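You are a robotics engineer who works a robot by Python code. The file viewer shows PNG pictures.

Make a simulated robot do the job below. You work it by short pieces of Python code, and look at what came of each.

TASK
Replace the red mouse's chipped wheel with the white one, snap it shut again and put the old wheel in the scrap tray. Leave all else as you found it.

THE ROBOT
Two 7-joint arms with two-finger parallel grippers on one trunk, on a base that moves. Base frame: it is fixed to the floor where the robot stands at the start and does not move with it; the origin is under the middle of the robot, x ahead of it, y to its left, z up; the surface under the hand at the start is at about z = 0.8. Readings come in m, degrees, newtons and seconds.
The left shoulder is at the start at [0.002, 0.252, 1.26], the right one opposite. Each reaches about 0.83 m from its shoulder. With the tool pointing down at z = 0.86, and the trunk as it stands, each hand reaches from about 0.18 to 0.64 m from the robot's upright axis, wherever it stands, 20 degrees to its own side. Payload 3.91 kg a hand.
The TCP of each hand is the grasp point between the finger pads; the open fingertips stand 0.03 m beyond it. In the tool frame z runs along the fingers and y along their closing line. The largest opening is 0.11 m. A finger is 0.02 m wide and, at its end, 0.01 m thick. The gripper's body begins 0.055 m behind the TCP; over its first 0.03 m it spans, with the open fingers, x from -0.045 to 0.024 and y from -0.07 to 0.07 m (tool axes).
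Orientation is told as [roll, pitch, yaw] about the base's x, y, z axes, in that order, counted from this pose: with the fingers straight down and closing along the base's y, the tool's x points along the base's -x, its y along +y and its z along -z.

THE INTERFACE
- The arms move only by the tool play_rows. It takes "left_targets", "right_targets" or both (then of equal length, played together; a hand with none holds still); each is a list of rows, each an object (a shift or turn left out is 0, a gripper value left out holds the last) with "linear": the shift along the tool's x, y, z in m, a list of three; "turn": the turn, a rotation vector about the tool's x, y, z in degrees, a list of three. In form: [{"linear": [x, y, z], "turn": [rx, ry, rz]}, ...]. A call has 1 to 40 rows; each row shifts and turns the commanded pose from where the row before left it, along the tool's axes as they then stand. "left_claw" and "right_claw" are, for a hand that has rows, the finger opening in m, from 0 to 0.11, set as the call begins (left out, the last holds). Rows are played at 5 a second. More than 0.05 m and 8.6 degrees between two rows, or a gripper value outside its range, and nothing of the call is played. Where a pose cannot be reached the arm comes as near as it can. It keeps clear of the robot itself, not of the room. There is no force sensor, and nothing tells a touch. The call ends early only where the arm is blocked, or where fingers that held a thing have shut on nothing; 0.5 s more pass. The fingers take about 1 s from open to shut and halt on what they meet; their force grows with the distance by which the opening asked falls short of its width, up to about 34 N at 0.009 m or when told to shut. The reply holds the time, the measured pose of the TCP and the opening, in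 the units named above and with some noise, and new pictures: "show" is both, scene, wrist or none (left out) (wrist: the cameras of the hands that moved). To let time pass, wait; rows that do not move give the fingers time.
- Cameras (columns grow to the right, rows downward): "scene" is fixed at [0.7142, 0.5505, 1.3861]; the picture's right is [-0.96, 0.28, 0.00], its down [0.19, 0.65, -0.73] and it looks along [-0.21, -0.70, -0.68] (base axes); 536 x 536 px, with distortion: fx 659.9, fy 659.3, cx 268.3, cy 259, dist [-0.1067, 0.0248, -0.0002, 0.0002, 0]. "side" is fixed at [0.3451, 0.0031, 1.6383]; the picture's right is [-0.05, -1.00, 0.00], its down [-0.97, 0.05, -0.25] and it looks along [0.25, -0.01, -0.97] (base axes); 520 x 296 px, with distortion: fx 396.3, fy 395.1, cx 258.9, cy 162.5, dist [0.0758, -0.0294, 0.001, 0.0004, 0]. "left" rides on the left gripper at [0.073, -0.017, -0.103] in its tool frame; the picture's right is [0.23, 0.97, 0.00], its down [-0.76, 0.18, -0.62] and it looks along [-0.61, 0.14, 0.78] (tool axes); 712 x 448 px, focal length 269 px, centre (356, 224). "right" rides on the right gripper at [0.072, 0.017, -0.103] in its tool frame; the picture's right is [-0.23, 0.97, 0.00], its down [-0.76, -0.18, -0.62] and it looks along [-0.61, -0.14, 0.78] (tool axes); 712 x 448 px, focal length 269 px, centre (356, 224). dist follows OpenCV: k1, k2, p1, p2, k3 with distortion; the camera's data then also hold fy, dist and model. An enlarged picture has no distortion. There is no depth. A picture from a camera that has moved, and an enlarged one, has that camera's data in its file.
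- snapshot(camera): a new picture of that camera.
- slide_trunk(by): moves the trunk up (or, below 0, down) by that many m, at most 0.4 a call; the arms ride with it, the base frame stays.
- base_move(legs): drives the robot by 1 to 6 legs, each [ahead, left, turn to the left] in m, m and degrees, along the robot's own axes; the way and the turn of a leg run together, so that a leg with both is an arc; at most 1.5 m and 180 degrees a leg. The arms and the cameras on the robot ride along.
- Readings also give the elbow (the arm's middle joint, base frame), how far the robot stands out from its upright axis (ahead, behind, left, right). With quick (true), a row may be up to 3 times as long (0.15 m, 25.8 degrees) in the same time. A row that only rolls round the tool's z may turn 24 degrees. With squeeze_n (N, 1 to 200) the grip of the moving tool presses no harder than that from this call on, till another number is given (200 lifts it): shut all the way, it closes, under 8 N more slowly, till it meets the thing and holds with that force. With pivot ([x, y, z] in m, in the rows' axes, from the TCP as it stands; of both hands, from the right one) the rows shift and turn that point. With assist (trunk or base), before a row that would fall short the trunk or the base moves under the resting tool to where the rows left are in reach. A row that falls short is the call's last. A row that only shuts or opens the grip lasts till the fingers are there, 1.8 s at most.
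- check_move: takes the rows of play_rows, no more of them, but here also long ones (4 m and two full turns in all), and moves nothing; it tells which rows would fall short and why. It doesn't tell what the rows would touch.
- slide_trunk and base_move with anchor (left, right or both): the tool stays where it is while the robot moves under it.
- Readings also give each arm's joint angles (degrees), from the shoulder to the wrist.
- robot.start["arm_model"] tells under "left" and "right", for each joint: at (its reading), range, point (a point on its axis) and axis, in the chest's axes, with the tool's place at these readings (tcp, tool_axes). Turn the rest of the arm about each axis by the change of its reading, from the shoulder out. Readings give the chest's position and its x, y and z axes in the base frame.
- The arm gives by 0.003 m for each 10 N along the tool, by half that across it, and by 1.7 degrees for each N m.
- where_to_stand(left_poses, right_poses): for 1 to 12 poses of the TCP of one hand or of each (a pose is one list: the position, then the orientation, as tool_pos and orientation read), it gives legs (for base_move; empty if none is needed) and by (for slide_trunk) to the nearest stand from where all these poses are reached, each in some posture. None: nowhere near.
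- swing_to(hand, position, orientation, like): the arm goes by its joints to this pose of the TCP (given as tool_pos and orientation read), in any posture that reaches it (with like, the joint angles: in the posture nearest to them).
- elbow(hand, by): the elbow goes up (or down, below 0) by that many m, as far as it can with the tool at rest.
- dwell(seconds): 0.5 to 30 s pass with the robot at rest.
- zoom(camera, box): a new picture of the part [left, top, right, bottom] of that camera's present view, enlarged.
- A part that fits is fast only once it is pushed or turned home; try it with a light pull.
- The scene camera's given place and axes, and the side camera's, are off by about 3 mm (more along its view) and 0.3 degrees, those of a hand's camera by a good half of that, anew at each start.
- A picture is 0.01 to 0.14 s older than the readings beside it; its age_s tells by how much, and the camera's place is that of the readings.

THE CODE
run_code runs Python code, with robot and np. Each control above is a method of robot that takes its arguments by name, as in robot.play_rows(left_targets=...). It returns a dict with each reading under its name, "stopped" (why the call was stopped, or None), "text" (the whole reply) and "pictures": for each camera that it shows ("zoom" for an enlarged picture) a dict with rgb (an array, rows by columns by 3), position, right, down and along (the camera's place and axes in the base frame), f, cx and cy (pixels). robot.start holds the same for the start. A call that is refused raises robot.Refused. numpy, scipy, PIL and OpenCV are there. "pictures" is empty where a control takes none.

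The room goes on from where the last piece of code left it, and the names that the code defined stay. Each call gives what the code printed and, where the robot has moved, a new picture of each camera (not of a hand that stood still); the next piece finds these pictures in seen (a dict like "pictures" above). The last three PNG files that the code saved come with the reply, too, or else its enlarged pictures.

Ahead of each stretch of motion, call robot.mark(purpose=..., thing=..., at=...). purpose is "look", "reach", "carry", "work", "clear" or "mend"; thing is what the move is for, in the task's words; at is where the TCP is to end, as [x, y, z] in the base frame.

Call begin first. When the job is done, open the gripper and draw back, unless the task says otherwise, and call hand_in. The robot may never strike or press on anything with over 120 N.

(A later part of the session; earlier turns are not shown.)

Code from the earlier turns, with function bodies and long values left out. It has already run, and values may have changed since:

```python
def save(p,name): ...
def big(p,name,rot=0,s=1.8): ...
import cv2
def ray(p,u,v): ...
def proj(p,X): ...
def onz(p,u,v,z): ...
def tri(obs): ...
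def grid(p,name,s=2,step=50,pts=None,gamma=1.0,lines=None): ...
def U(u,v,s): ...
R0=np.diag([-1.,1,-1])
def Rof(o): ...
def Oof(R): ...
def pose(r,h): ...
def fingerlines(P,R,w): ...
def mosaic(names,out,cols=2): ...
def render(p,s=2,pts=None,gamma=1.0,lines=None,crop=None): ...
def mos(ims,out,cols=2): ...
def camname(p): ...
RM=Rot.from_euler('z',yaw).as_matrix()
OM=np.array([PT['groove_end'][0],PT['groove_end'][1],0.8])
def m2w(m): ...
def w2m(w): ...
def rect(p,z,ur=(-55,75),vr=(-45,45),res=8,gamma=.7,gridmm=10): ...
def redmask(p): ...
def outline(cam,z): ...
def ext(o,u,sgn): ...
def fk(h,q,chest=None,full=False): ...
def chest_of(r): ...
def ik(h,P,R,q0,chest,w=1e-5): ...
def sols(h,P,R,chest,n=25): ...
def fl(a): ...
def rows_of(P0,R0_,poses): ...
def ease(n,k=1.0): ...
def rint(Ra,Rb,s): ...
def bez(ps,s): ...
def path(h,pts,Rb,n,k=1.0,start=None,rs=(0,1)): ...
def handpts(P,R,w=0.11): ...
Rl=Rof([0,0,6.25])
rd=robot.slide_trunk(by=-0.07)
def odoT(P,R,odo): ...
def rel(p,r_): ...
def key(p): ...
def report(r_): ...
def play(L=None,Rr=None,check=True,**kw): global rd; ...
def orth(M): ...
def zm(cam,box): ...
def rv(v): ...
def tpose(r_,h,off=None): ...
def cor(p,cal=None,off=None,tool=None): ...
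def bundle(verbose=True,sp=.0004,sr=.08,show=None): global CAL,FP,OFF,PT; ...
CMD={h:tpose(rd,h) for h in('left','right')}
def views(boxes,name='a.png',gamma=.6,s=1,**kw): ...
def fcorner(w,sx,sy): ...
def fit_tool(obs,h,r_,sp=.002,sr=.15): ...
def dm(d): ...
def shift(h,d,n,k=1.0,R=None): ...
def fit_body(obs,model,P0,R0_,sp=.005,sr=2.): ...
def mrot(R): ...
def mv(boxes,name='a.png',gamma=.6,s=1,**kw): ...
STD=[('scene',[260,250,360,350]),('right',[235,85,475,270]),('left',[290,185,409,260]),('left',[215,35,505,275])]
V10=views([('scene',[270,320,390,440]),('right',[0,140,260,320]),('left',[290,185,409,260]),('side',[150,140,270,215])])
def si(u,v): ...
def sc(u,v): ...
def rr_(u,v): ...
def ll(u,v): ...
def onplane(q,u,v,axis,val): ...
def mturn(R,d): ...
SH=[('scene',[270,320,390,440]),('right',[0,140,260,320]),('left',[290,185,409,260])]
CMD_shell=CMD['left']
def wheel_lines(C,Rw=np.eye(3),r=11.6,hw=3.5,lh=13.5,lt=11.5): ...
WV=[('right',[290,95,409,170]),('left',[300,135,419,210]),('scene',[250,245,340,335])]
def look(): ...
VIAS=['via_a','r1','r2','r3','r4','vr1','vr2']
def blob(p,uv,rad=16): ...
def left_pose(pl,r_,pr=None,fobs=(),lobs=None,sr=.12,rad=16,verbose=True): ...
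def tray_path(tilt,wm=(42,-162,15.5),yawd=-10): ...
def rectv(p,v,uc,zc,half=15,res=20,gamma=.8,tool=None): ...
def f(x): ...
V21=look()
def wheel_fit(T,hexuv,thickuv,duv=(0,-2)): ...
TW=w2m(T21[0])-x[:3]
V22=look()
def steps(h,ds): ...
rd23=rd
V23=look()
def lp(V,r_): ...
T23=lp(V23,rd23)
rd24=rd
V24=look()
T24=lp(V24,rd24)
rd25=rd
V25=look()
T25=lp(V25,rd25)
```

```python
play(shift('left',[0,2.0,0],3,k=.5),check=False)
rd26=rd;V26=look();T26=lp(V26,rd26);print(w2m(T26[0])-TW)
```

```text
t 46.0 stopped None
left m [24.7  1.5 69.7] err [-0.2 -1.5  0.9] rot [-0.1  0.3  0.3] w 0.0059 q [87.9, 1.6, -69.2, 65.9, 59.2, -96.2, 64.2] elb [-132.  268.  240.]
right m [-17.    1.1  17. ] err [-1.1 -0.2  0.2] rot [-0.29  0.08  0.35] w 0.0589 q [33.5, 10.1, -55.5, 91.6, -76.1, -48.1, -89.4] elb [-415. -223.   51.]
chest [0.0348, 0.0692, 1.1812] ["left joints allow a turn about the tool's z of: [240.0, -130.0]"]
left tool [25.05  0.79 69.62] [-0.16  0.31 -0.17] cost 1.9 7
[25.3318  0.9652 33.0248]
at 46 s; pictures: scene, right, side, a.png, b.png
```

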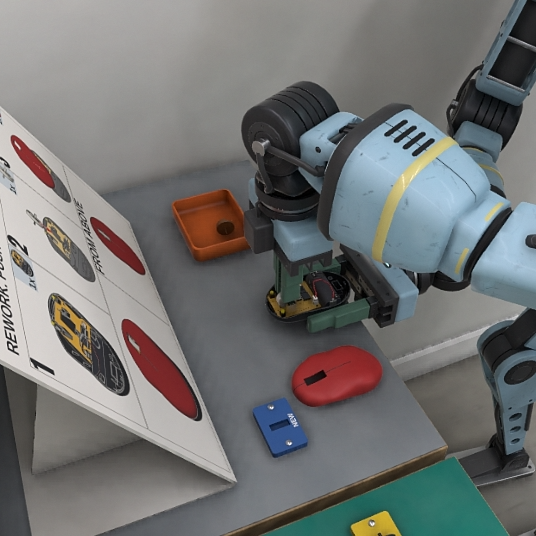

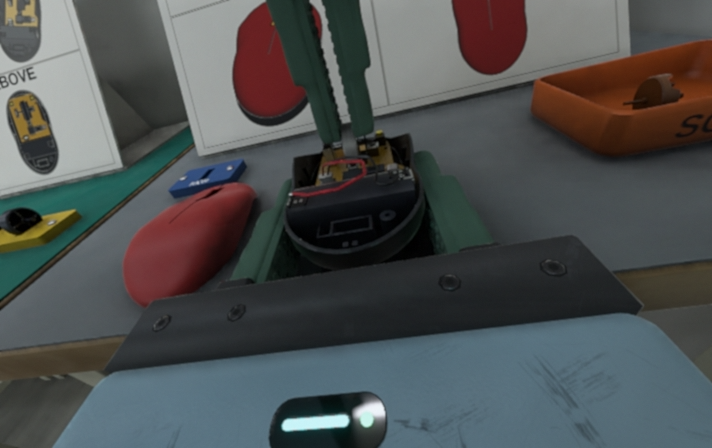

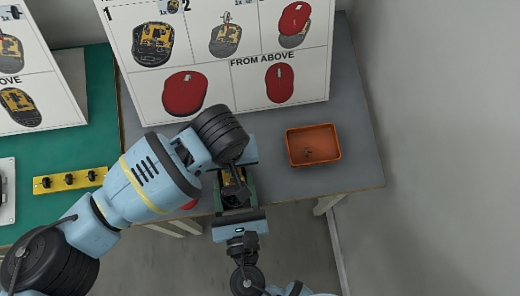

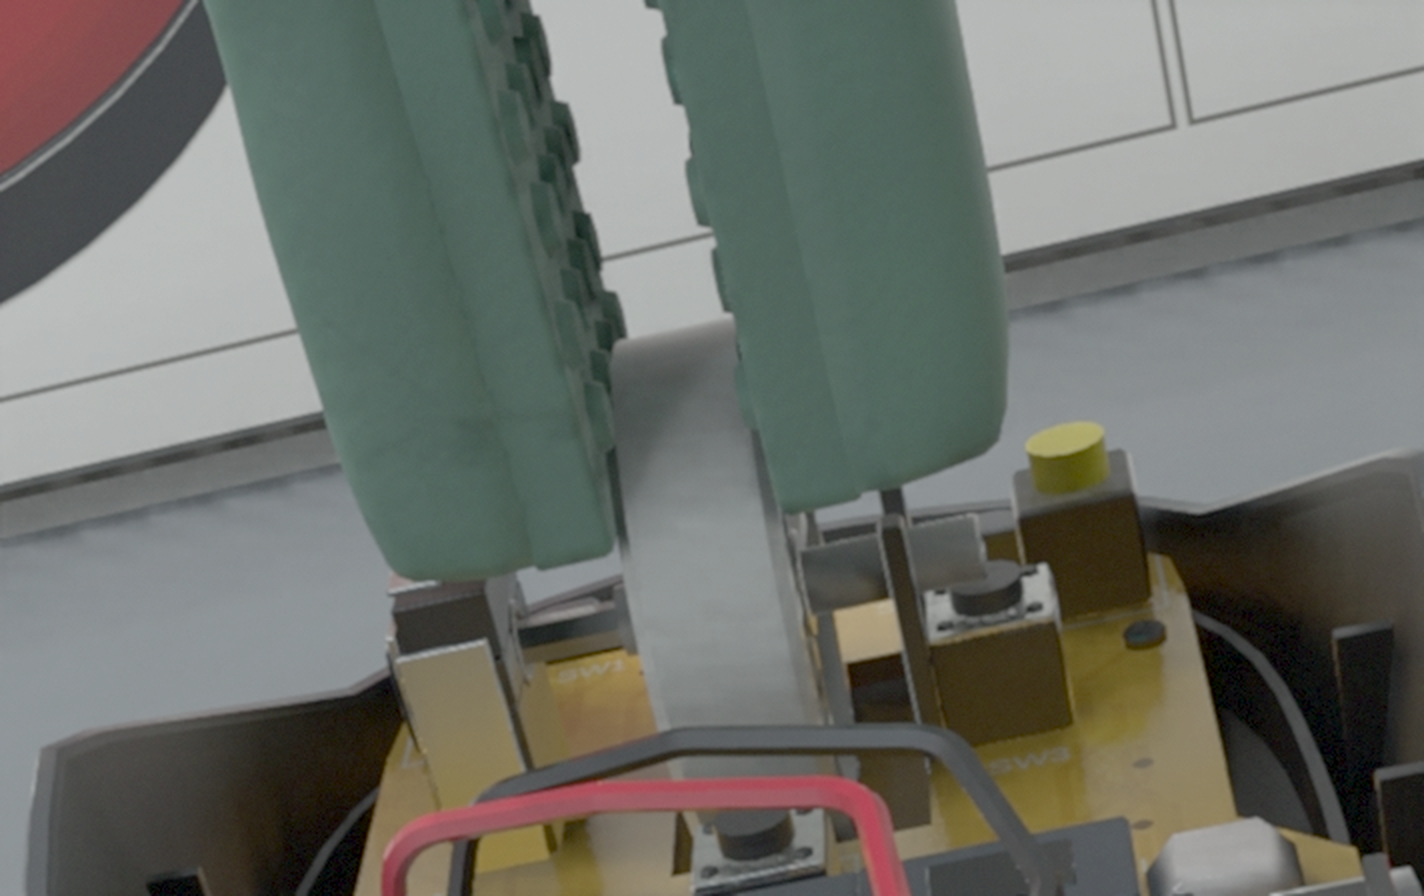

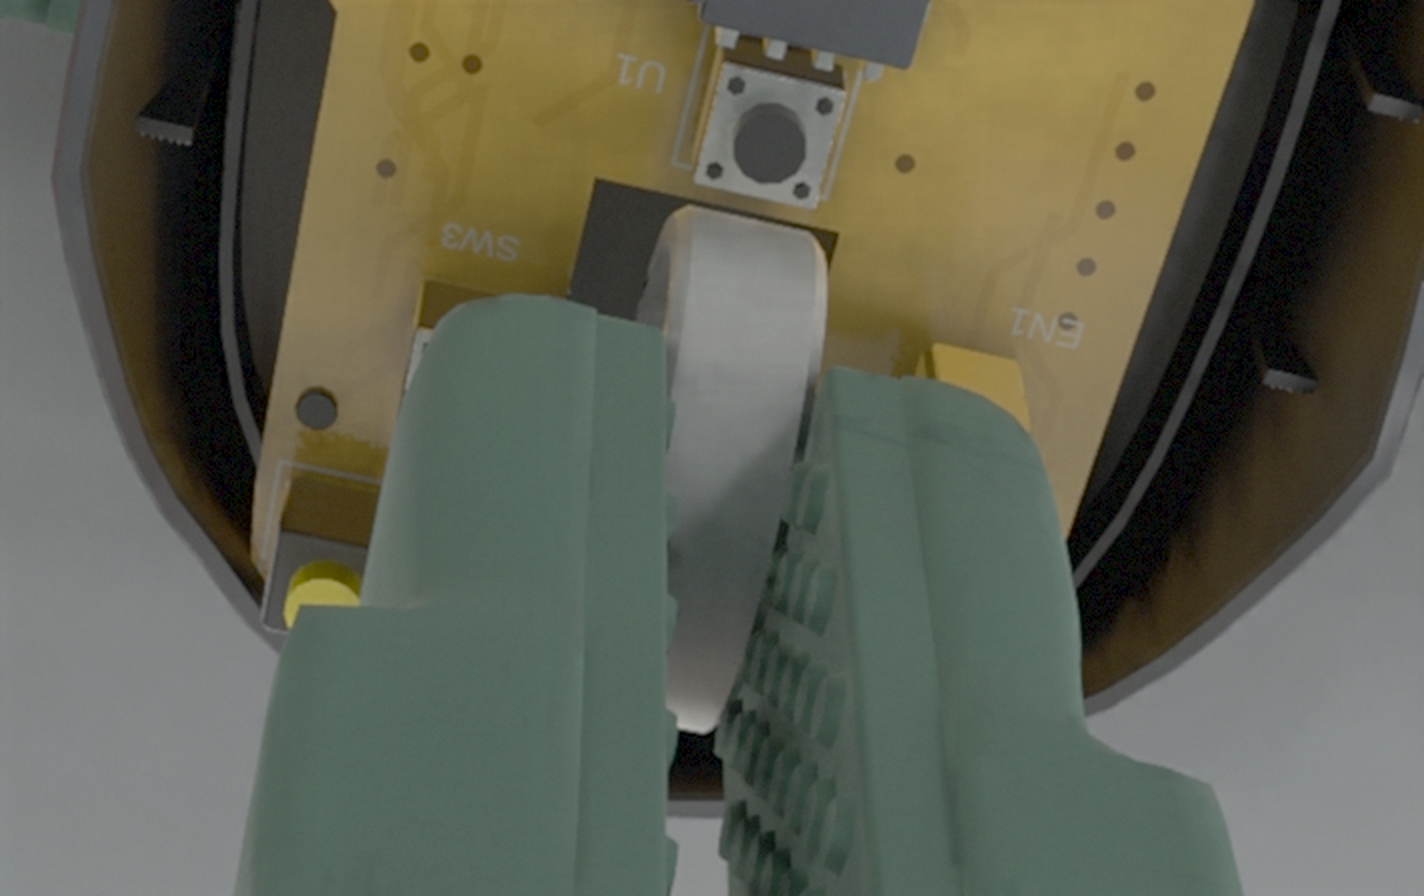

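```python
def tshift(pa,pb,box):
    a=np.asarray(pa['rgb']).astype(np.float32).mean(2);b=np.asarray(pb['rgb']).astype(np.float32).mean(2)
    l,t,r_,bt=box;m=min(20,l,t);res=cv2.matchTemplate(b[t-m:bt+m,l-m:r_+m],a[t:bt,l:r_],cv2.TM_CCOEFF_NORMED)
    j,i=np.unravel_index(np.argmax(res),res.shape)
    try:
        du=0.5*(res[j,i-1]-res[j,i+1])/(res[j,i-1]-2*res[j,i]+res[j,i+1]);dv=0.5*(res[j-1,i]-res[j+1,i])/(res[j-1,i]-2*res[j,i]+res[j+1,i])
    except IndexError: du=dv=0
    return np.array([i-m+du,j-m+dv]).round(1)
play(shift('left',[0,-2.7,0],3,k=.5),check=False)
rd27=rd;V27=look();T27=lp(V27,rd27);print(w2m(T27[0])-TW)
for V_ in (V22,V23,V24,V25,V26,V27): print(tshift(V21[0],V_[0],(555,25,620,80)))
```

```text
t 46.8 stopped None
left m [24.6 -1.  69.6] err [-0.2 -1.3  0.8] rot [0.  0.2 0.3] w 0.0059 q [88.0, 1.3, -69.2, 65.4, 59.1, -96.3, 64.2] elb [-132.  264.  245.]
right m [-16.6   0.5  16.4] err [-0.7 -0.8 -0.4] rot [-0.18  0.08  0.05] w 0.0589 q [33.5, 10.2, -55.4, 91.6, -76.1, -48.2, -89.3] elb [-415. -223.   51.]
chest [0.0348, 0.0692, 1.1812] ["left joints allow a turn about the tool's z of: [240.0, -130.0]"]
left tool [24.96  0.72 69.66] [-0.07  0.21 -0.04] cost 1.2 7
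[25.2371  0.8969 33.0626]
[-0.4  0. ]
[-4.  -1.2]
[-6.2 -0.6]
[ 3.4 -0.9]
[ 8.2 -0.7]
[-1.3 -0.2]
at 47 s; pictures: scene, right, side, a.png, b.png
```

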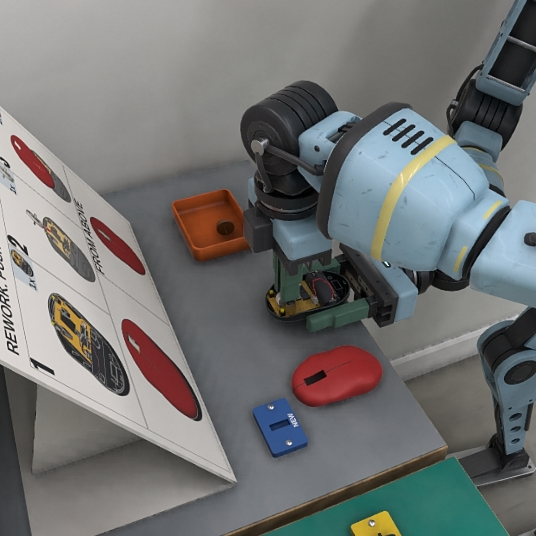

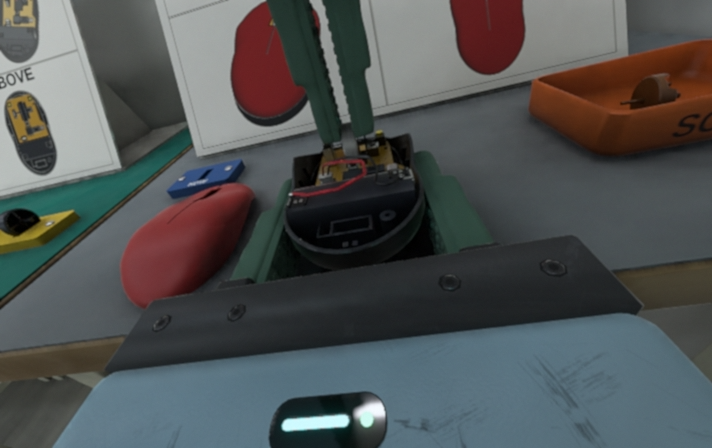

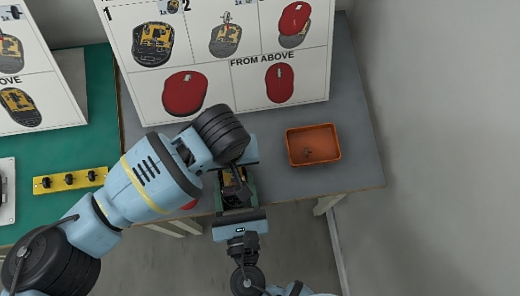

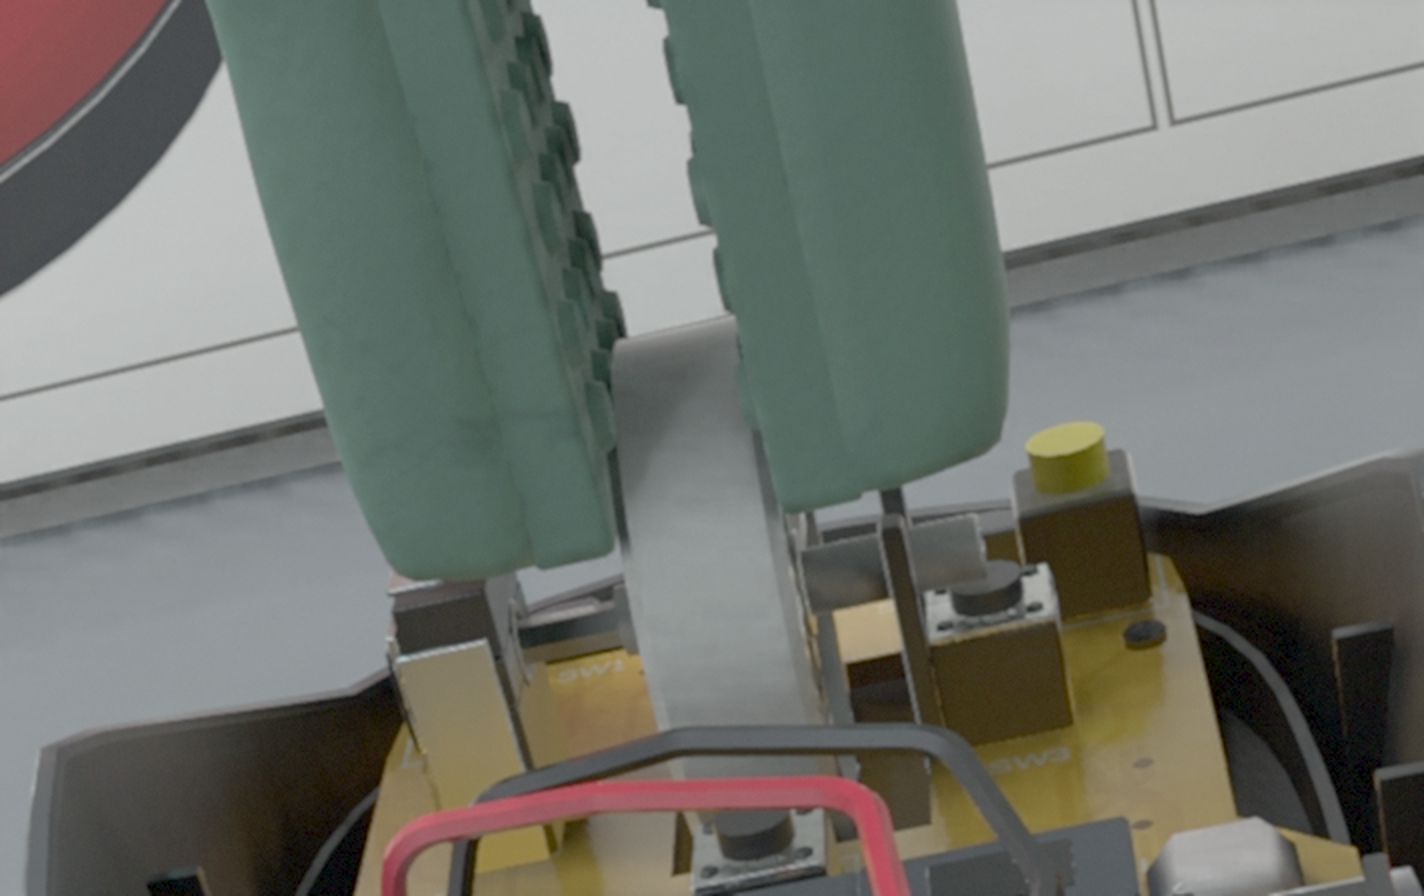

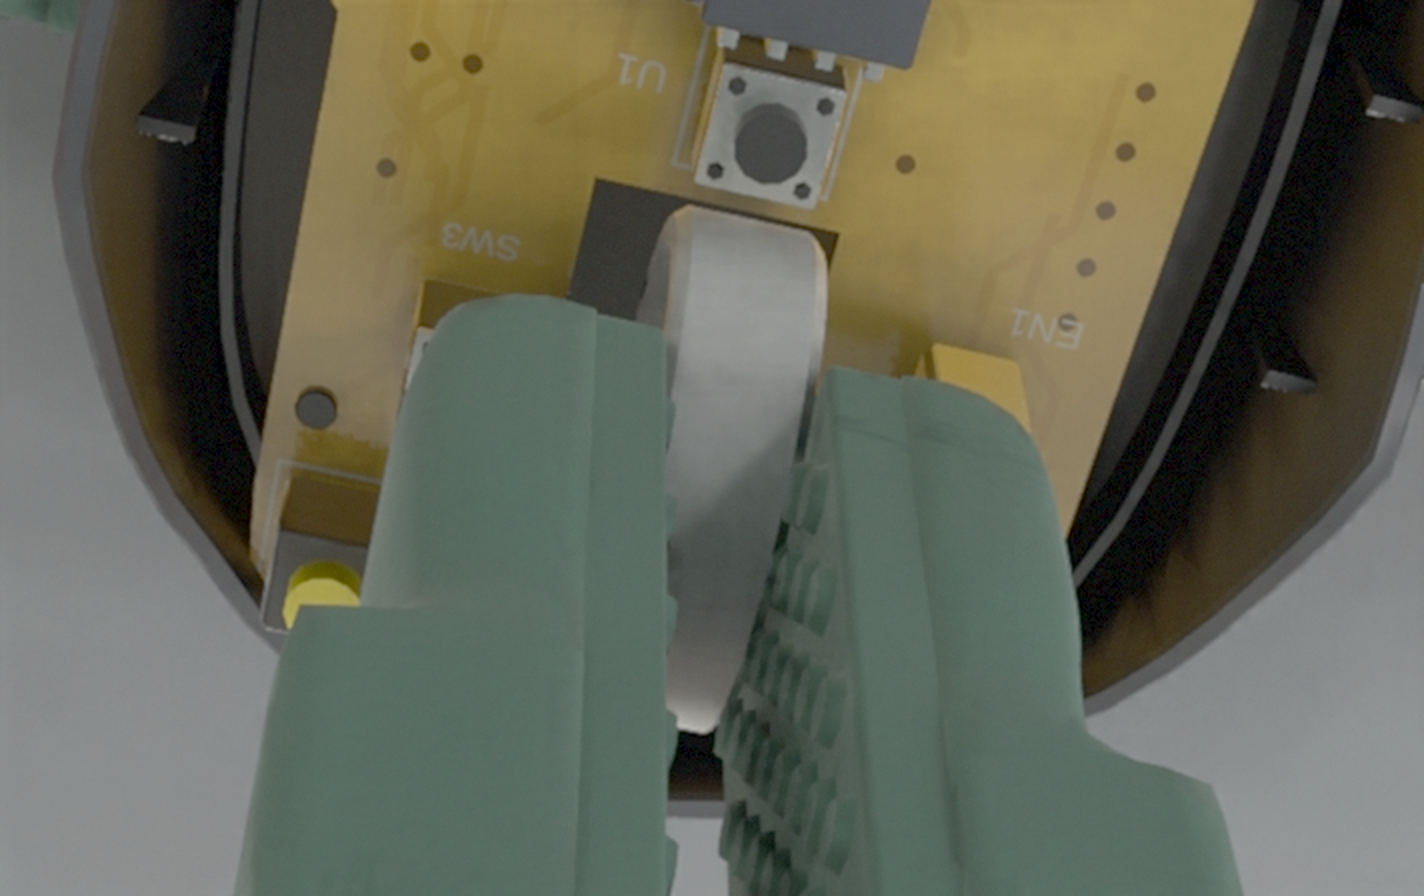

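```python
play(shift('left',[0,-0.8,0],2,k=.5),check=False)
rd28=rd;V28=look();T28=lp(V28,rd28);print(w2m(T28[0])-TW)
print(tshift(V21[0],V28[0],(555,25,620,80)),tshift(V26[0],V28[0],(470,250,500,290)))
```

```text
t 47.4 stopped None
left m [24.3 -1.5 69.7] err [-0.6 -1.   0.9] rot [0.1 0.1 0.3] w 0.0059 q [88.0, 1.2, -69.3, 65.5, 59.0, -96.4, 64.3] elb [-132.  264.  245.]
right m [-16.9   0.2  16.4] err [-1.  -1.1 -0.4] rot [-0.09  0.03  0.05] w 0.0589 q [33.4, 10.1, -55.4, 91.6, -76.3, -48.3, -89.2] elb [-418. -223.   48.]
chest [0.0348, 0.0692, 1.1812] ["left joints allow a turn about the tool's z of: [240.0, -130.0]"]
left tool [24.89  0.66 69.66] [0.   0.1  0.04] cost 1.0 7
[25.1686  0.8311 33.0644]
[-6.   1.2] [ 0.1 -0.1]
at 47 s; pictures: scene, right, side, a.png, b.png
```

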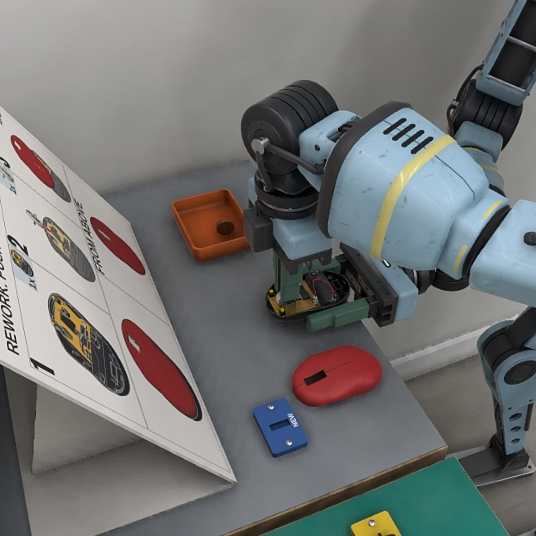

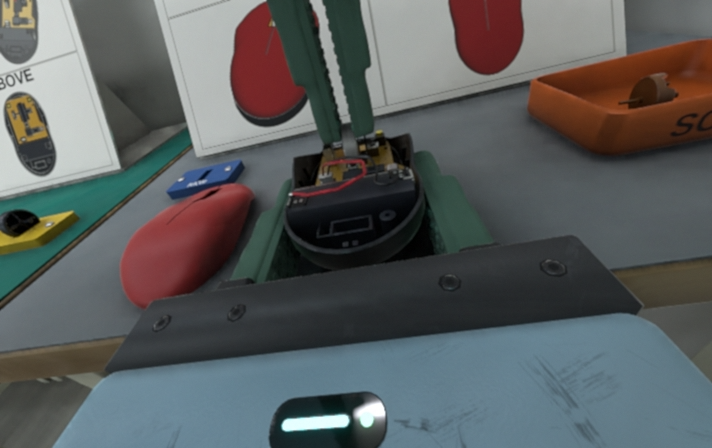

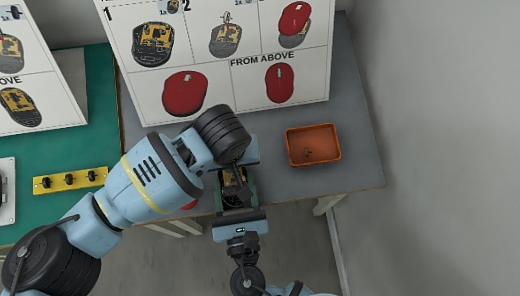

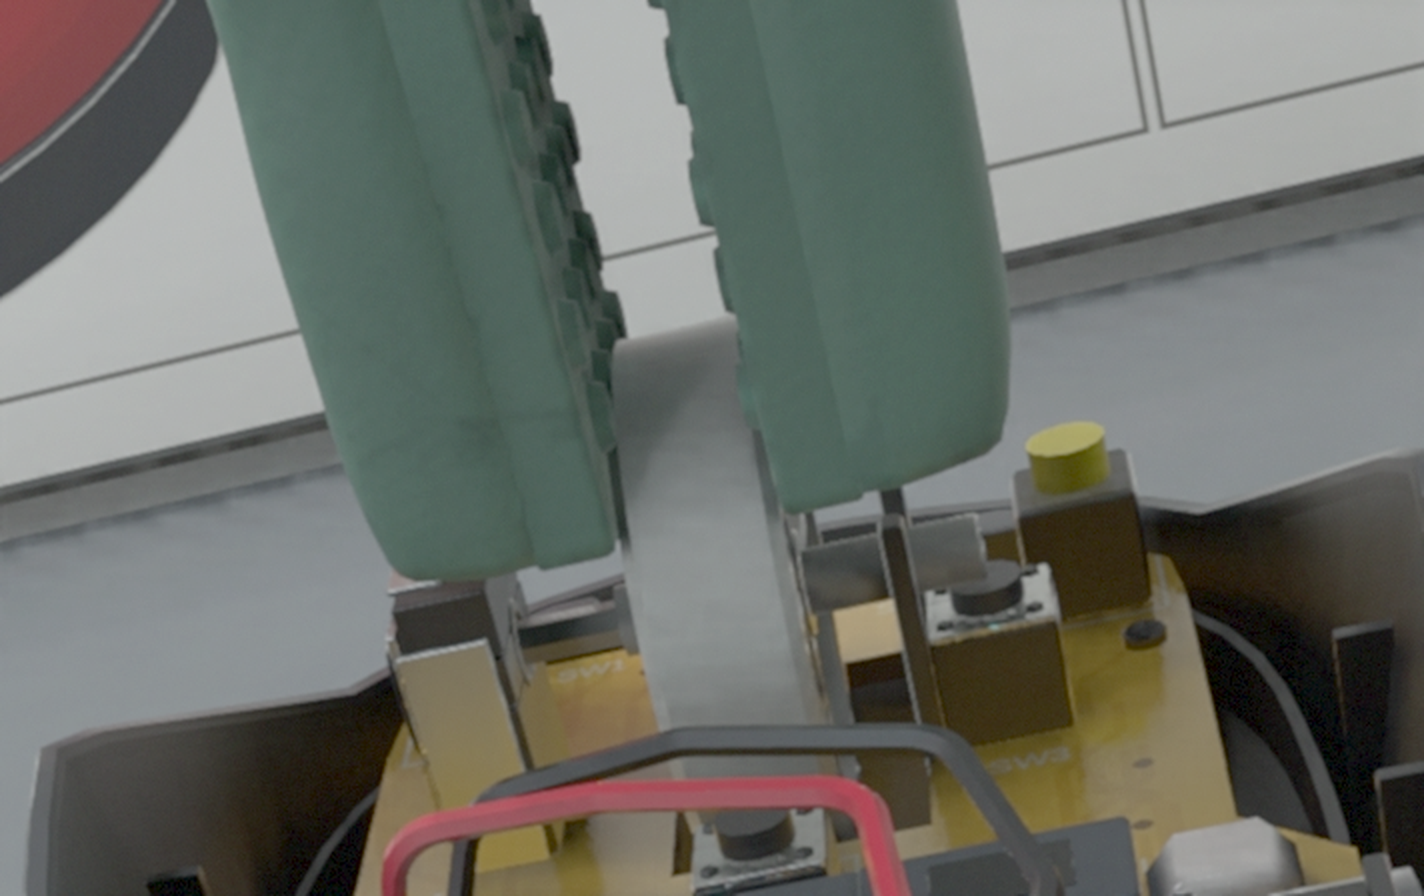

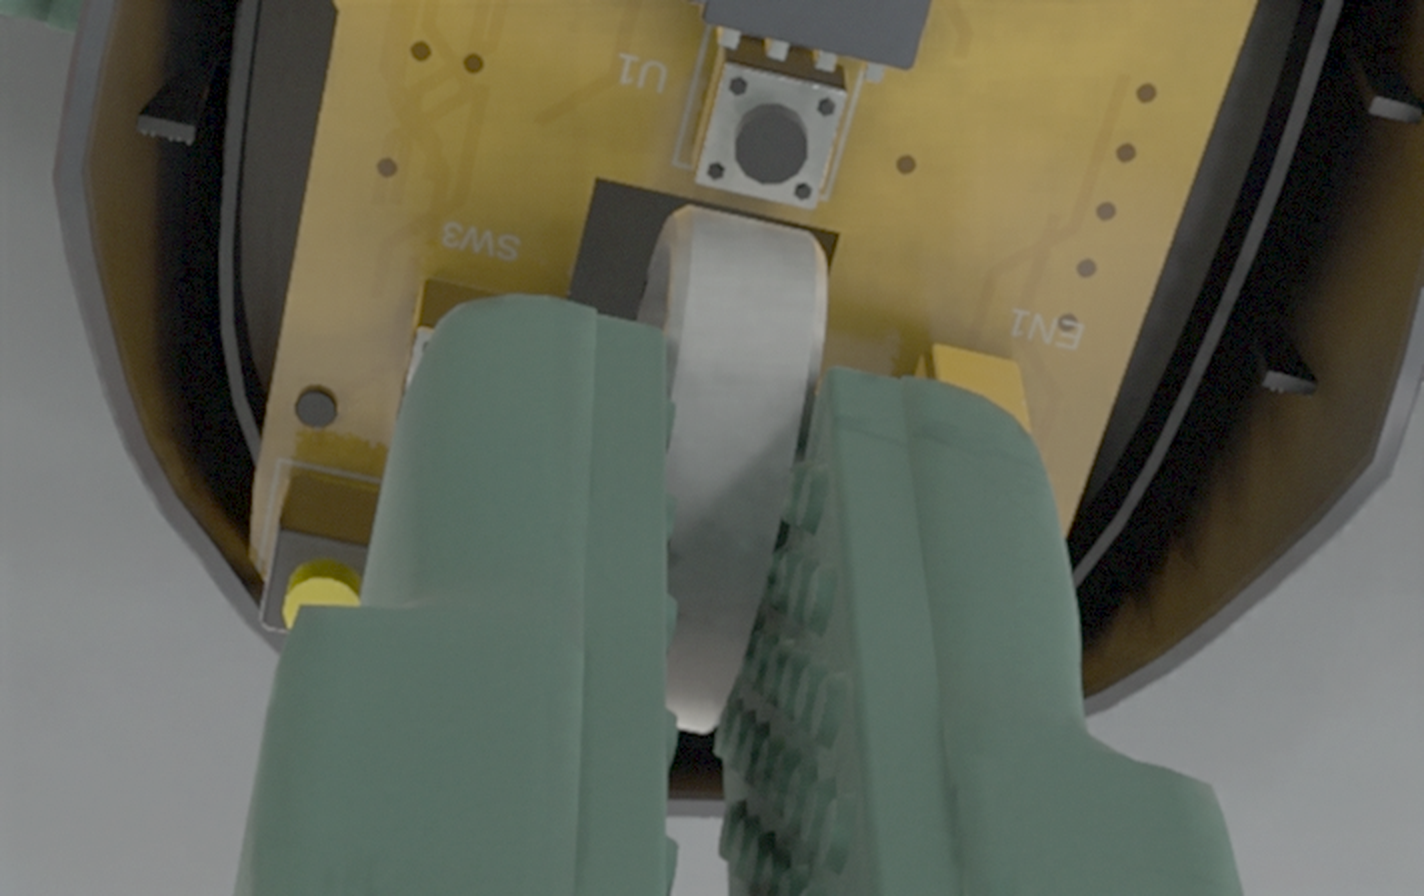

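```python
robot.mark(purpose='clear',thing="white wheel",at=fl(CMD['left'][0]+dm([0,1.2,.4])))
play(shift('left',[0,1.2,0.4],1),left_claw=0.02,check=False)
rd29=rd;V29=[zm(*b) for b in WV];T29=lp(V29,rd29)
print('wheel shift',tshift(V26[0],V29[0],(470,250,500,290)))
assert rd['left_gripper_width']>0.012
CMD['left']=(T29[0],mturn(CMD['left'][1],[0.1,0.35,0.25]))
P0=w2m(CMD['left'][0]);tg=w2m(CMD_shell[0])+[0,0,0.6];print(tg,mrot(CMD_shell[1]@R0))
L=path('left',[m2w(P0+[0,0,25]),m2w([15,40,100]),m2w([tg[0],tg[1]+5,100]),m2w([tg[0],tg[1],85]),m2w([tg[0],tg[1],65]),m2w(tg)],CMD_shell[1],13,k=.75,rs=(0,.7))
for P,R in L: print(w2m(P+R[:,2]*.03).round(1),end=' ')
robot.mark(purpose='reach',thing="red mouse's shell",at=fl(m2w(tg)))
play(L,left_claw=0.074)
rd30=rd;V30=views(SH+[('right',[290,100,409,175])])
```

```text
t 48.1 stopped None
left m [24.1 -1.2 70.4] err [-0.8 -1.9  1.2] rot [0.1 0.1 0.2] w 0.0199 q [88.0, 1.2, -69.3, 65.6, 59.0, -96.5, 64.3] elb [-132.  264.  245.]
right m [-16.1   0.9  16.5] err [-0.2 -0.4 -0.3] rot [-0.27  0.14  0.15] w 0.0589 q [33.5, 10.1, -55.4, 91.5, -76.1, -48.2, -89.5] elb [-418. -222.   50.]
chest [0.0348, 0.0692, 1.1812] ["left joints allow a turn about the tool's z of: [240.0, -130.0]"]
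left tool [23.87 -0.4  70.63] [ 0.03  0.11 -0.14] cost 0.8 7
wheel shift [-0.1 -0.4]
[ -4.1 105.7  35.9] [-0.15 -1.25 -0.15]
[23.6  0.2 45.1] [22.8  3.9 51.5] [20.7 13.3 57.7] [16.8 29.4 62.4] [11.7 50.1 64.4] [ 6.3 71.  63.2] [ 1.8 88.  58.6] [-1.2 98.7 51. ] [ -2.7 103.7  41.2] [ -3.3 105.4  30.4] [ -3.4 105.6  20. ] [ -3.4 105.6  11.3] [ -3.4 105.6   5.9] t 51.1 stopped None
left m [ -3.8 105.8  36.8] err [0.3 0.1 0.9] rot [ 0.25 -0.05  0.3 ] w 0.074 q [80.2, 20.6, -68.9, 89.3, 57.8, -96.2, 67.2] elb [-149.  379.  206.]
right m [-16.2   0.8  16.5] err [-0.3 -0.5 -0.3] rot [-0.27  0.13  0.05] w 0.0589 q [33.6, 10.1, -55.3, 92.0, -75.8, -48.2, -89.9] elb [-417. -223.   48.]
chest [0.0362, 0.0692, 1.1801] ["left joints allow a turn about the tool's z of: [240.0, -120.0]"]
at 51 s; pictures: scene, right, left, side, a.png
```

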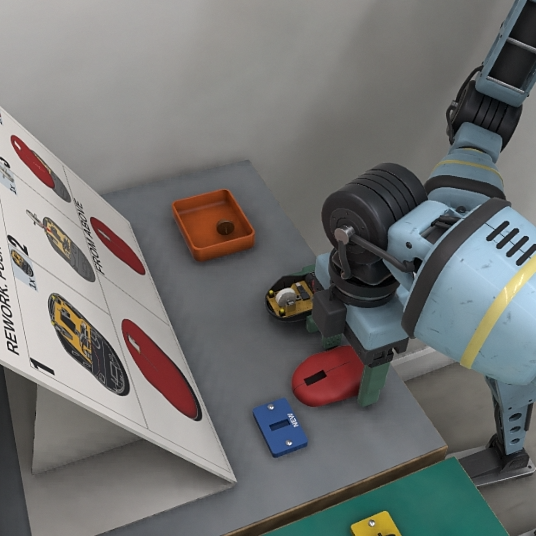

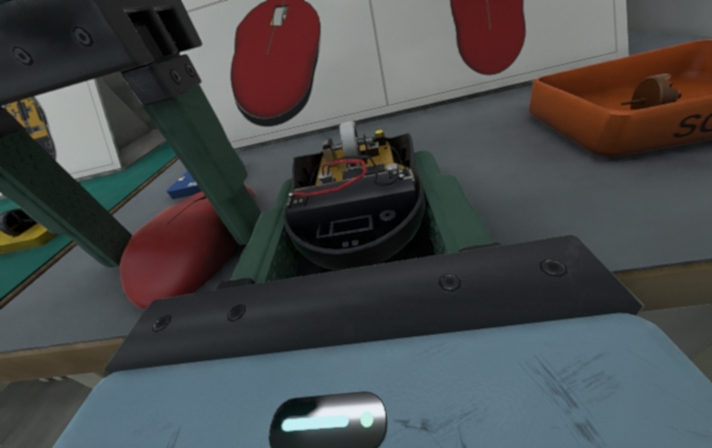

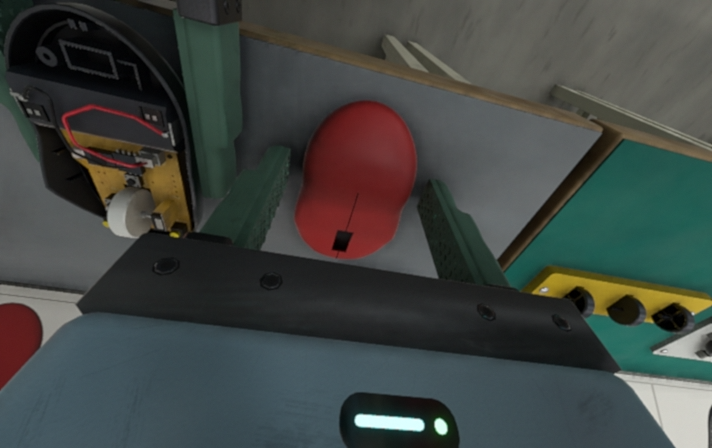

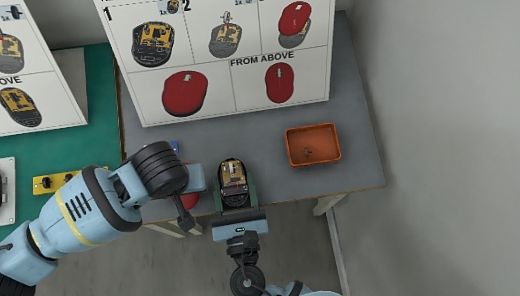

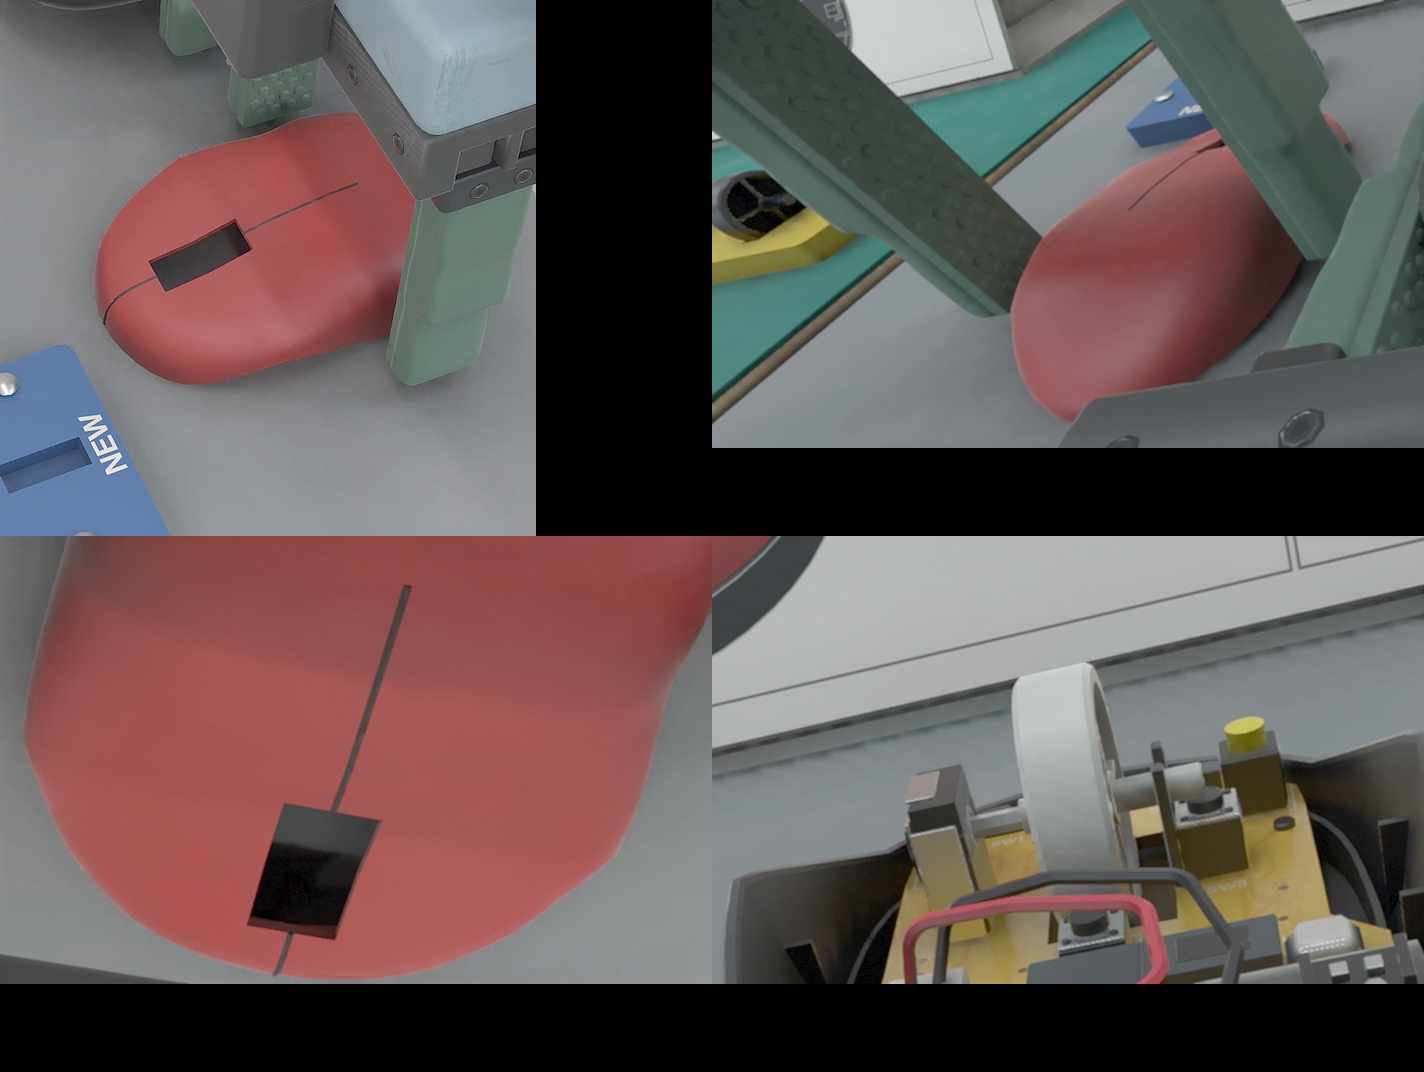

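```python
MOUSE={k:w2m(PT[k]) for k in ('groove_end','slot_RL','slot_RR','slot_FL','slot_FR')}
REFUV={'groove_end':(406,74),'slot_RR':(285,285),'slot_RL':(382,303),'slot_FR':(249,402),'slot_FL':(336,418)}
def shell_in_tool(p,uvs,sr=.4):
    q=cor(p,tool=(m2w([0,0,47]),Rl))
    P,R,c=fit_body([(q,*uv,k) for k,uv in uvs.items()],MOUSE,OM,RM,sr=sr);return w2m(P).round(2),mrot(R),round(c,1)
print(shell_in_tool(V10[2],REFUV))
print(shell_in_tool(V30[2],{'groove_end':(408,50),'slot_RR':(284,267),'slot_RL':(382,285),'slot_FR':(247,388),'slot_FL':(335,404)}))
```

```text
(array([ 0.09, -0.11,  0.45]), array([ 0.34,  0.39, -0.15]), np.float64(3.1))
(array([-2.35, -0.64,  0.74]), array([ 0.22,  0.25, -0.3 ]), np.float64(2.1))
at 51 s; pictures: none, as the robot has not moved
```

```python
CMD['left']=(pose(rd30,'left')[0],CMD['left'][1])
play(shift('left',[-1.8,-0.4,0.3],1),left_claw=0.0,check=False)
rd31=rd;V31=views(SH+[('left',[215,35,505,275])])
```

```text
t 52.0 stopped None
left m [ -5.9 104.5  36.2] err [-0.3 -0.9 -0.9] rot [ 0.25 -0.15  0.2 ] w 0.0589 q [80.1, 20.6, -68.9, 89.7, 57.7, -96.3, 67.6] elb [-149.  380.  207.]
right m [-16.2   0.7  16.4] err [-0.3 -0.6 -0.4] rot [-0.18  0.09  0.15] w 0.0589 q [33.6, 10.1, -55.3, 92.0, -75.8, -48.2, -89.9] elb [-417. -223.   48.]
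chest [0.0362, 0.0692, 1.1801] ["left joints allow a turn about the tool's z of: [240.0, -120.0]"]
at 52 s; pictures: scene, left, side, a.png
```

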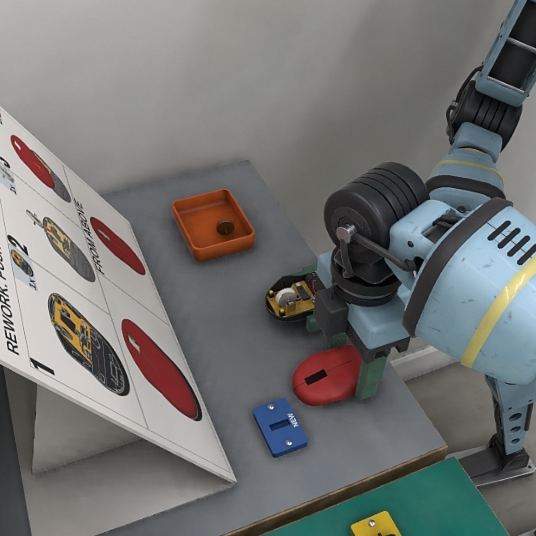

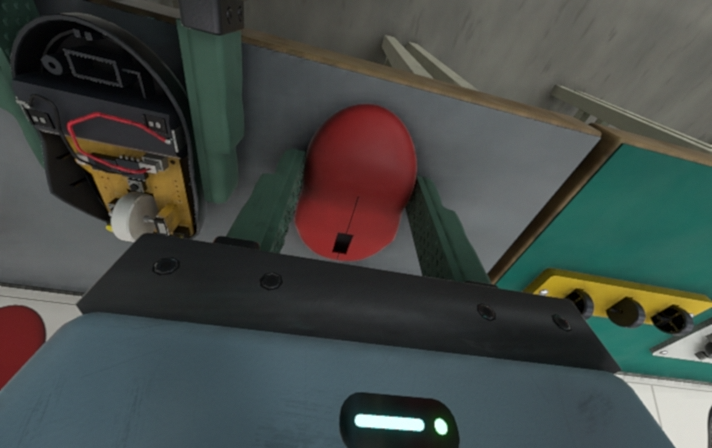

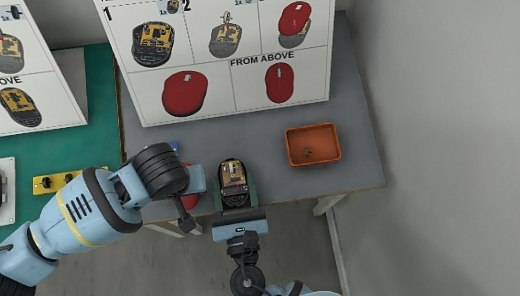

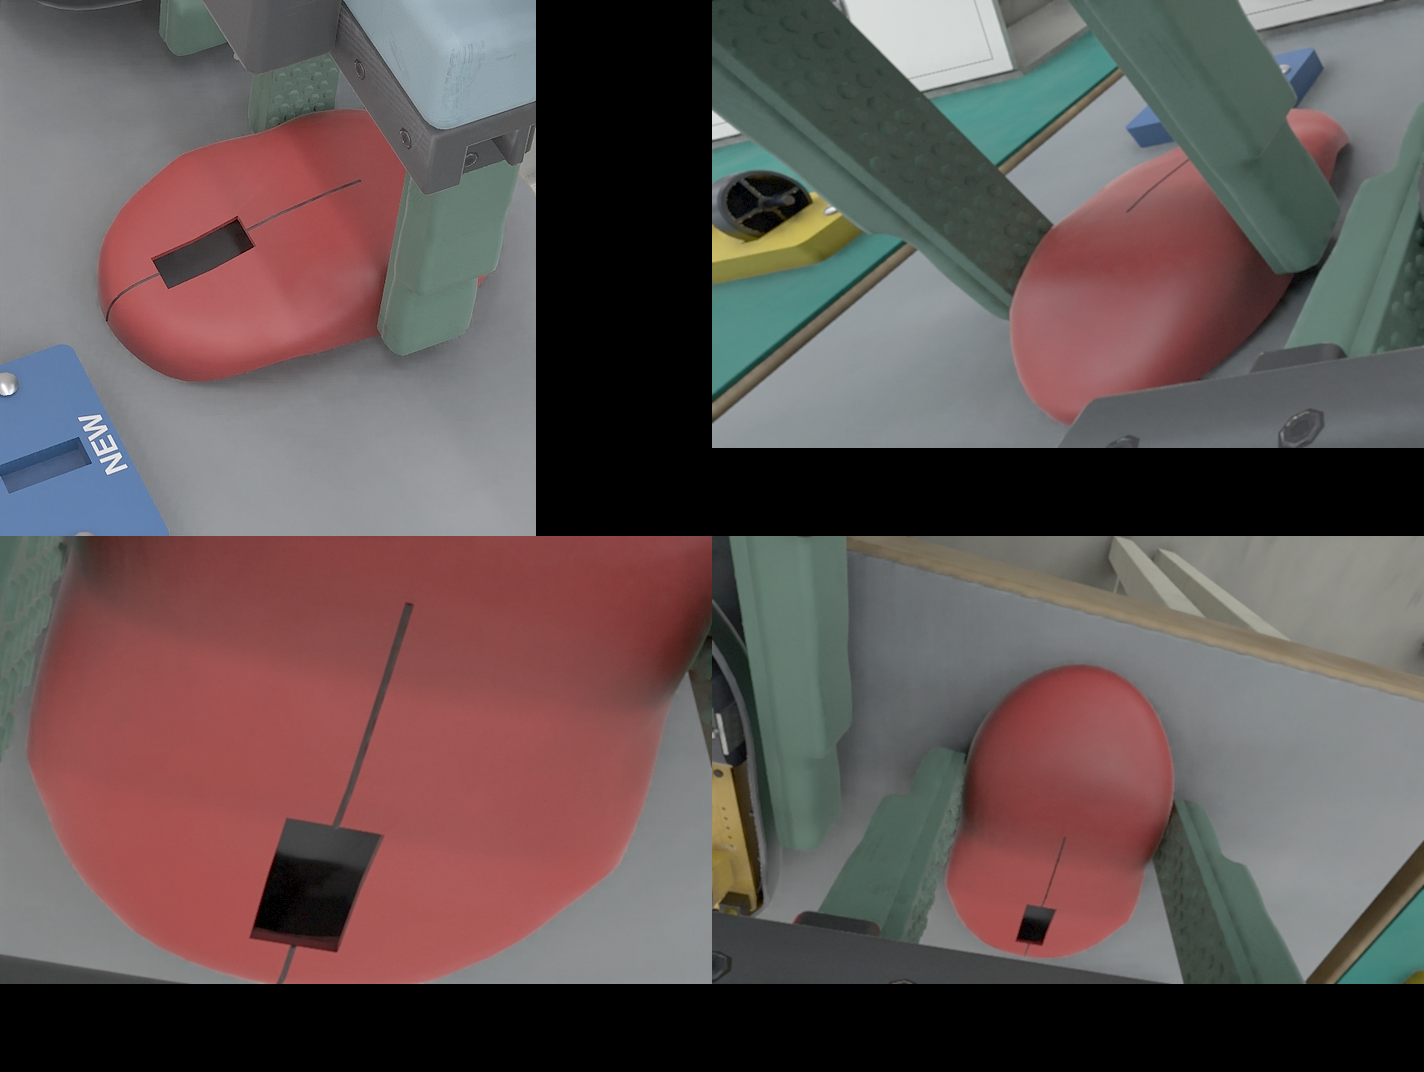

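```python
P,R=pose(rd31,'left');CMD['left']=((P+CMD['left'][0])/2,R)
Rc=mturn(Rl,[-0.35,-0.2,-0.15]);P0=w2m(CMD['left'][0]);tg=np.array([-15.3,0.5,74.0])
L=path('left',[m2w(P0+[0,0,35]),m2w(P0+[0,0,72]),m2w([-11,35,104]),m2w([tg[0],tg[1]-2,114]),m2w(tg+[0,0,25]),m2w(tg)],Rc,15,k=.85,rs=(0.05,.7))
for P,R in L: print(w2m(P).round(1),end=' ')
robot.mark(purpose='carry',thing="red mouse's shell",at=fl(m2w([tg[0],tg[1],63.7])))
play(L)
rd32=rd;V32=views(STD)
```

```text
[ -5.7 105.   41. ] [ -5.8 104.7  49.5] [ -5.9 103.1  60.8] [-6.3 98.5 73.2] [-7.  89.  84.8] [-8.2 74.4 94.2] [ -9.8  56.2 100.5] [-11.5  37.6 103.6] [-13.   21.6 103.6] [-14.2  10.3 100.9] [-14.9   4.   95.8] [-15.2   1.3  89.3] [-15.3   0.6  82.6] [-15.3   0.5  77.1] [-15.3   0.5  74. ] t 55.4 stopped None
left m [-15.3   1.8  73.2] err [-0.   1.3 -0.8] rot [-0.35 -0.2  -0.3 ] w 0.0589 q [85.2, 4.7, -69.4, 78.4, 58.4, -99.3, 71.5] elb [-133.  287.  223.]
right m [-16.2   0.7  16.4] err [-0.3 -0.6 -0.4] rot [-0.27  0.13  0.05] w 0.0589 q [33.6, 10.1, -55.3, 91.9, -75.9, -48.2, -89.8] elb [-419. -227.   48.]
chest [0.0361, 0.0692, 1.1805] ["left joints allow a turn about the tool's z of: [250.0, -120.0]"]
at 55 s; pictures: scene, left, side, a.png
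```

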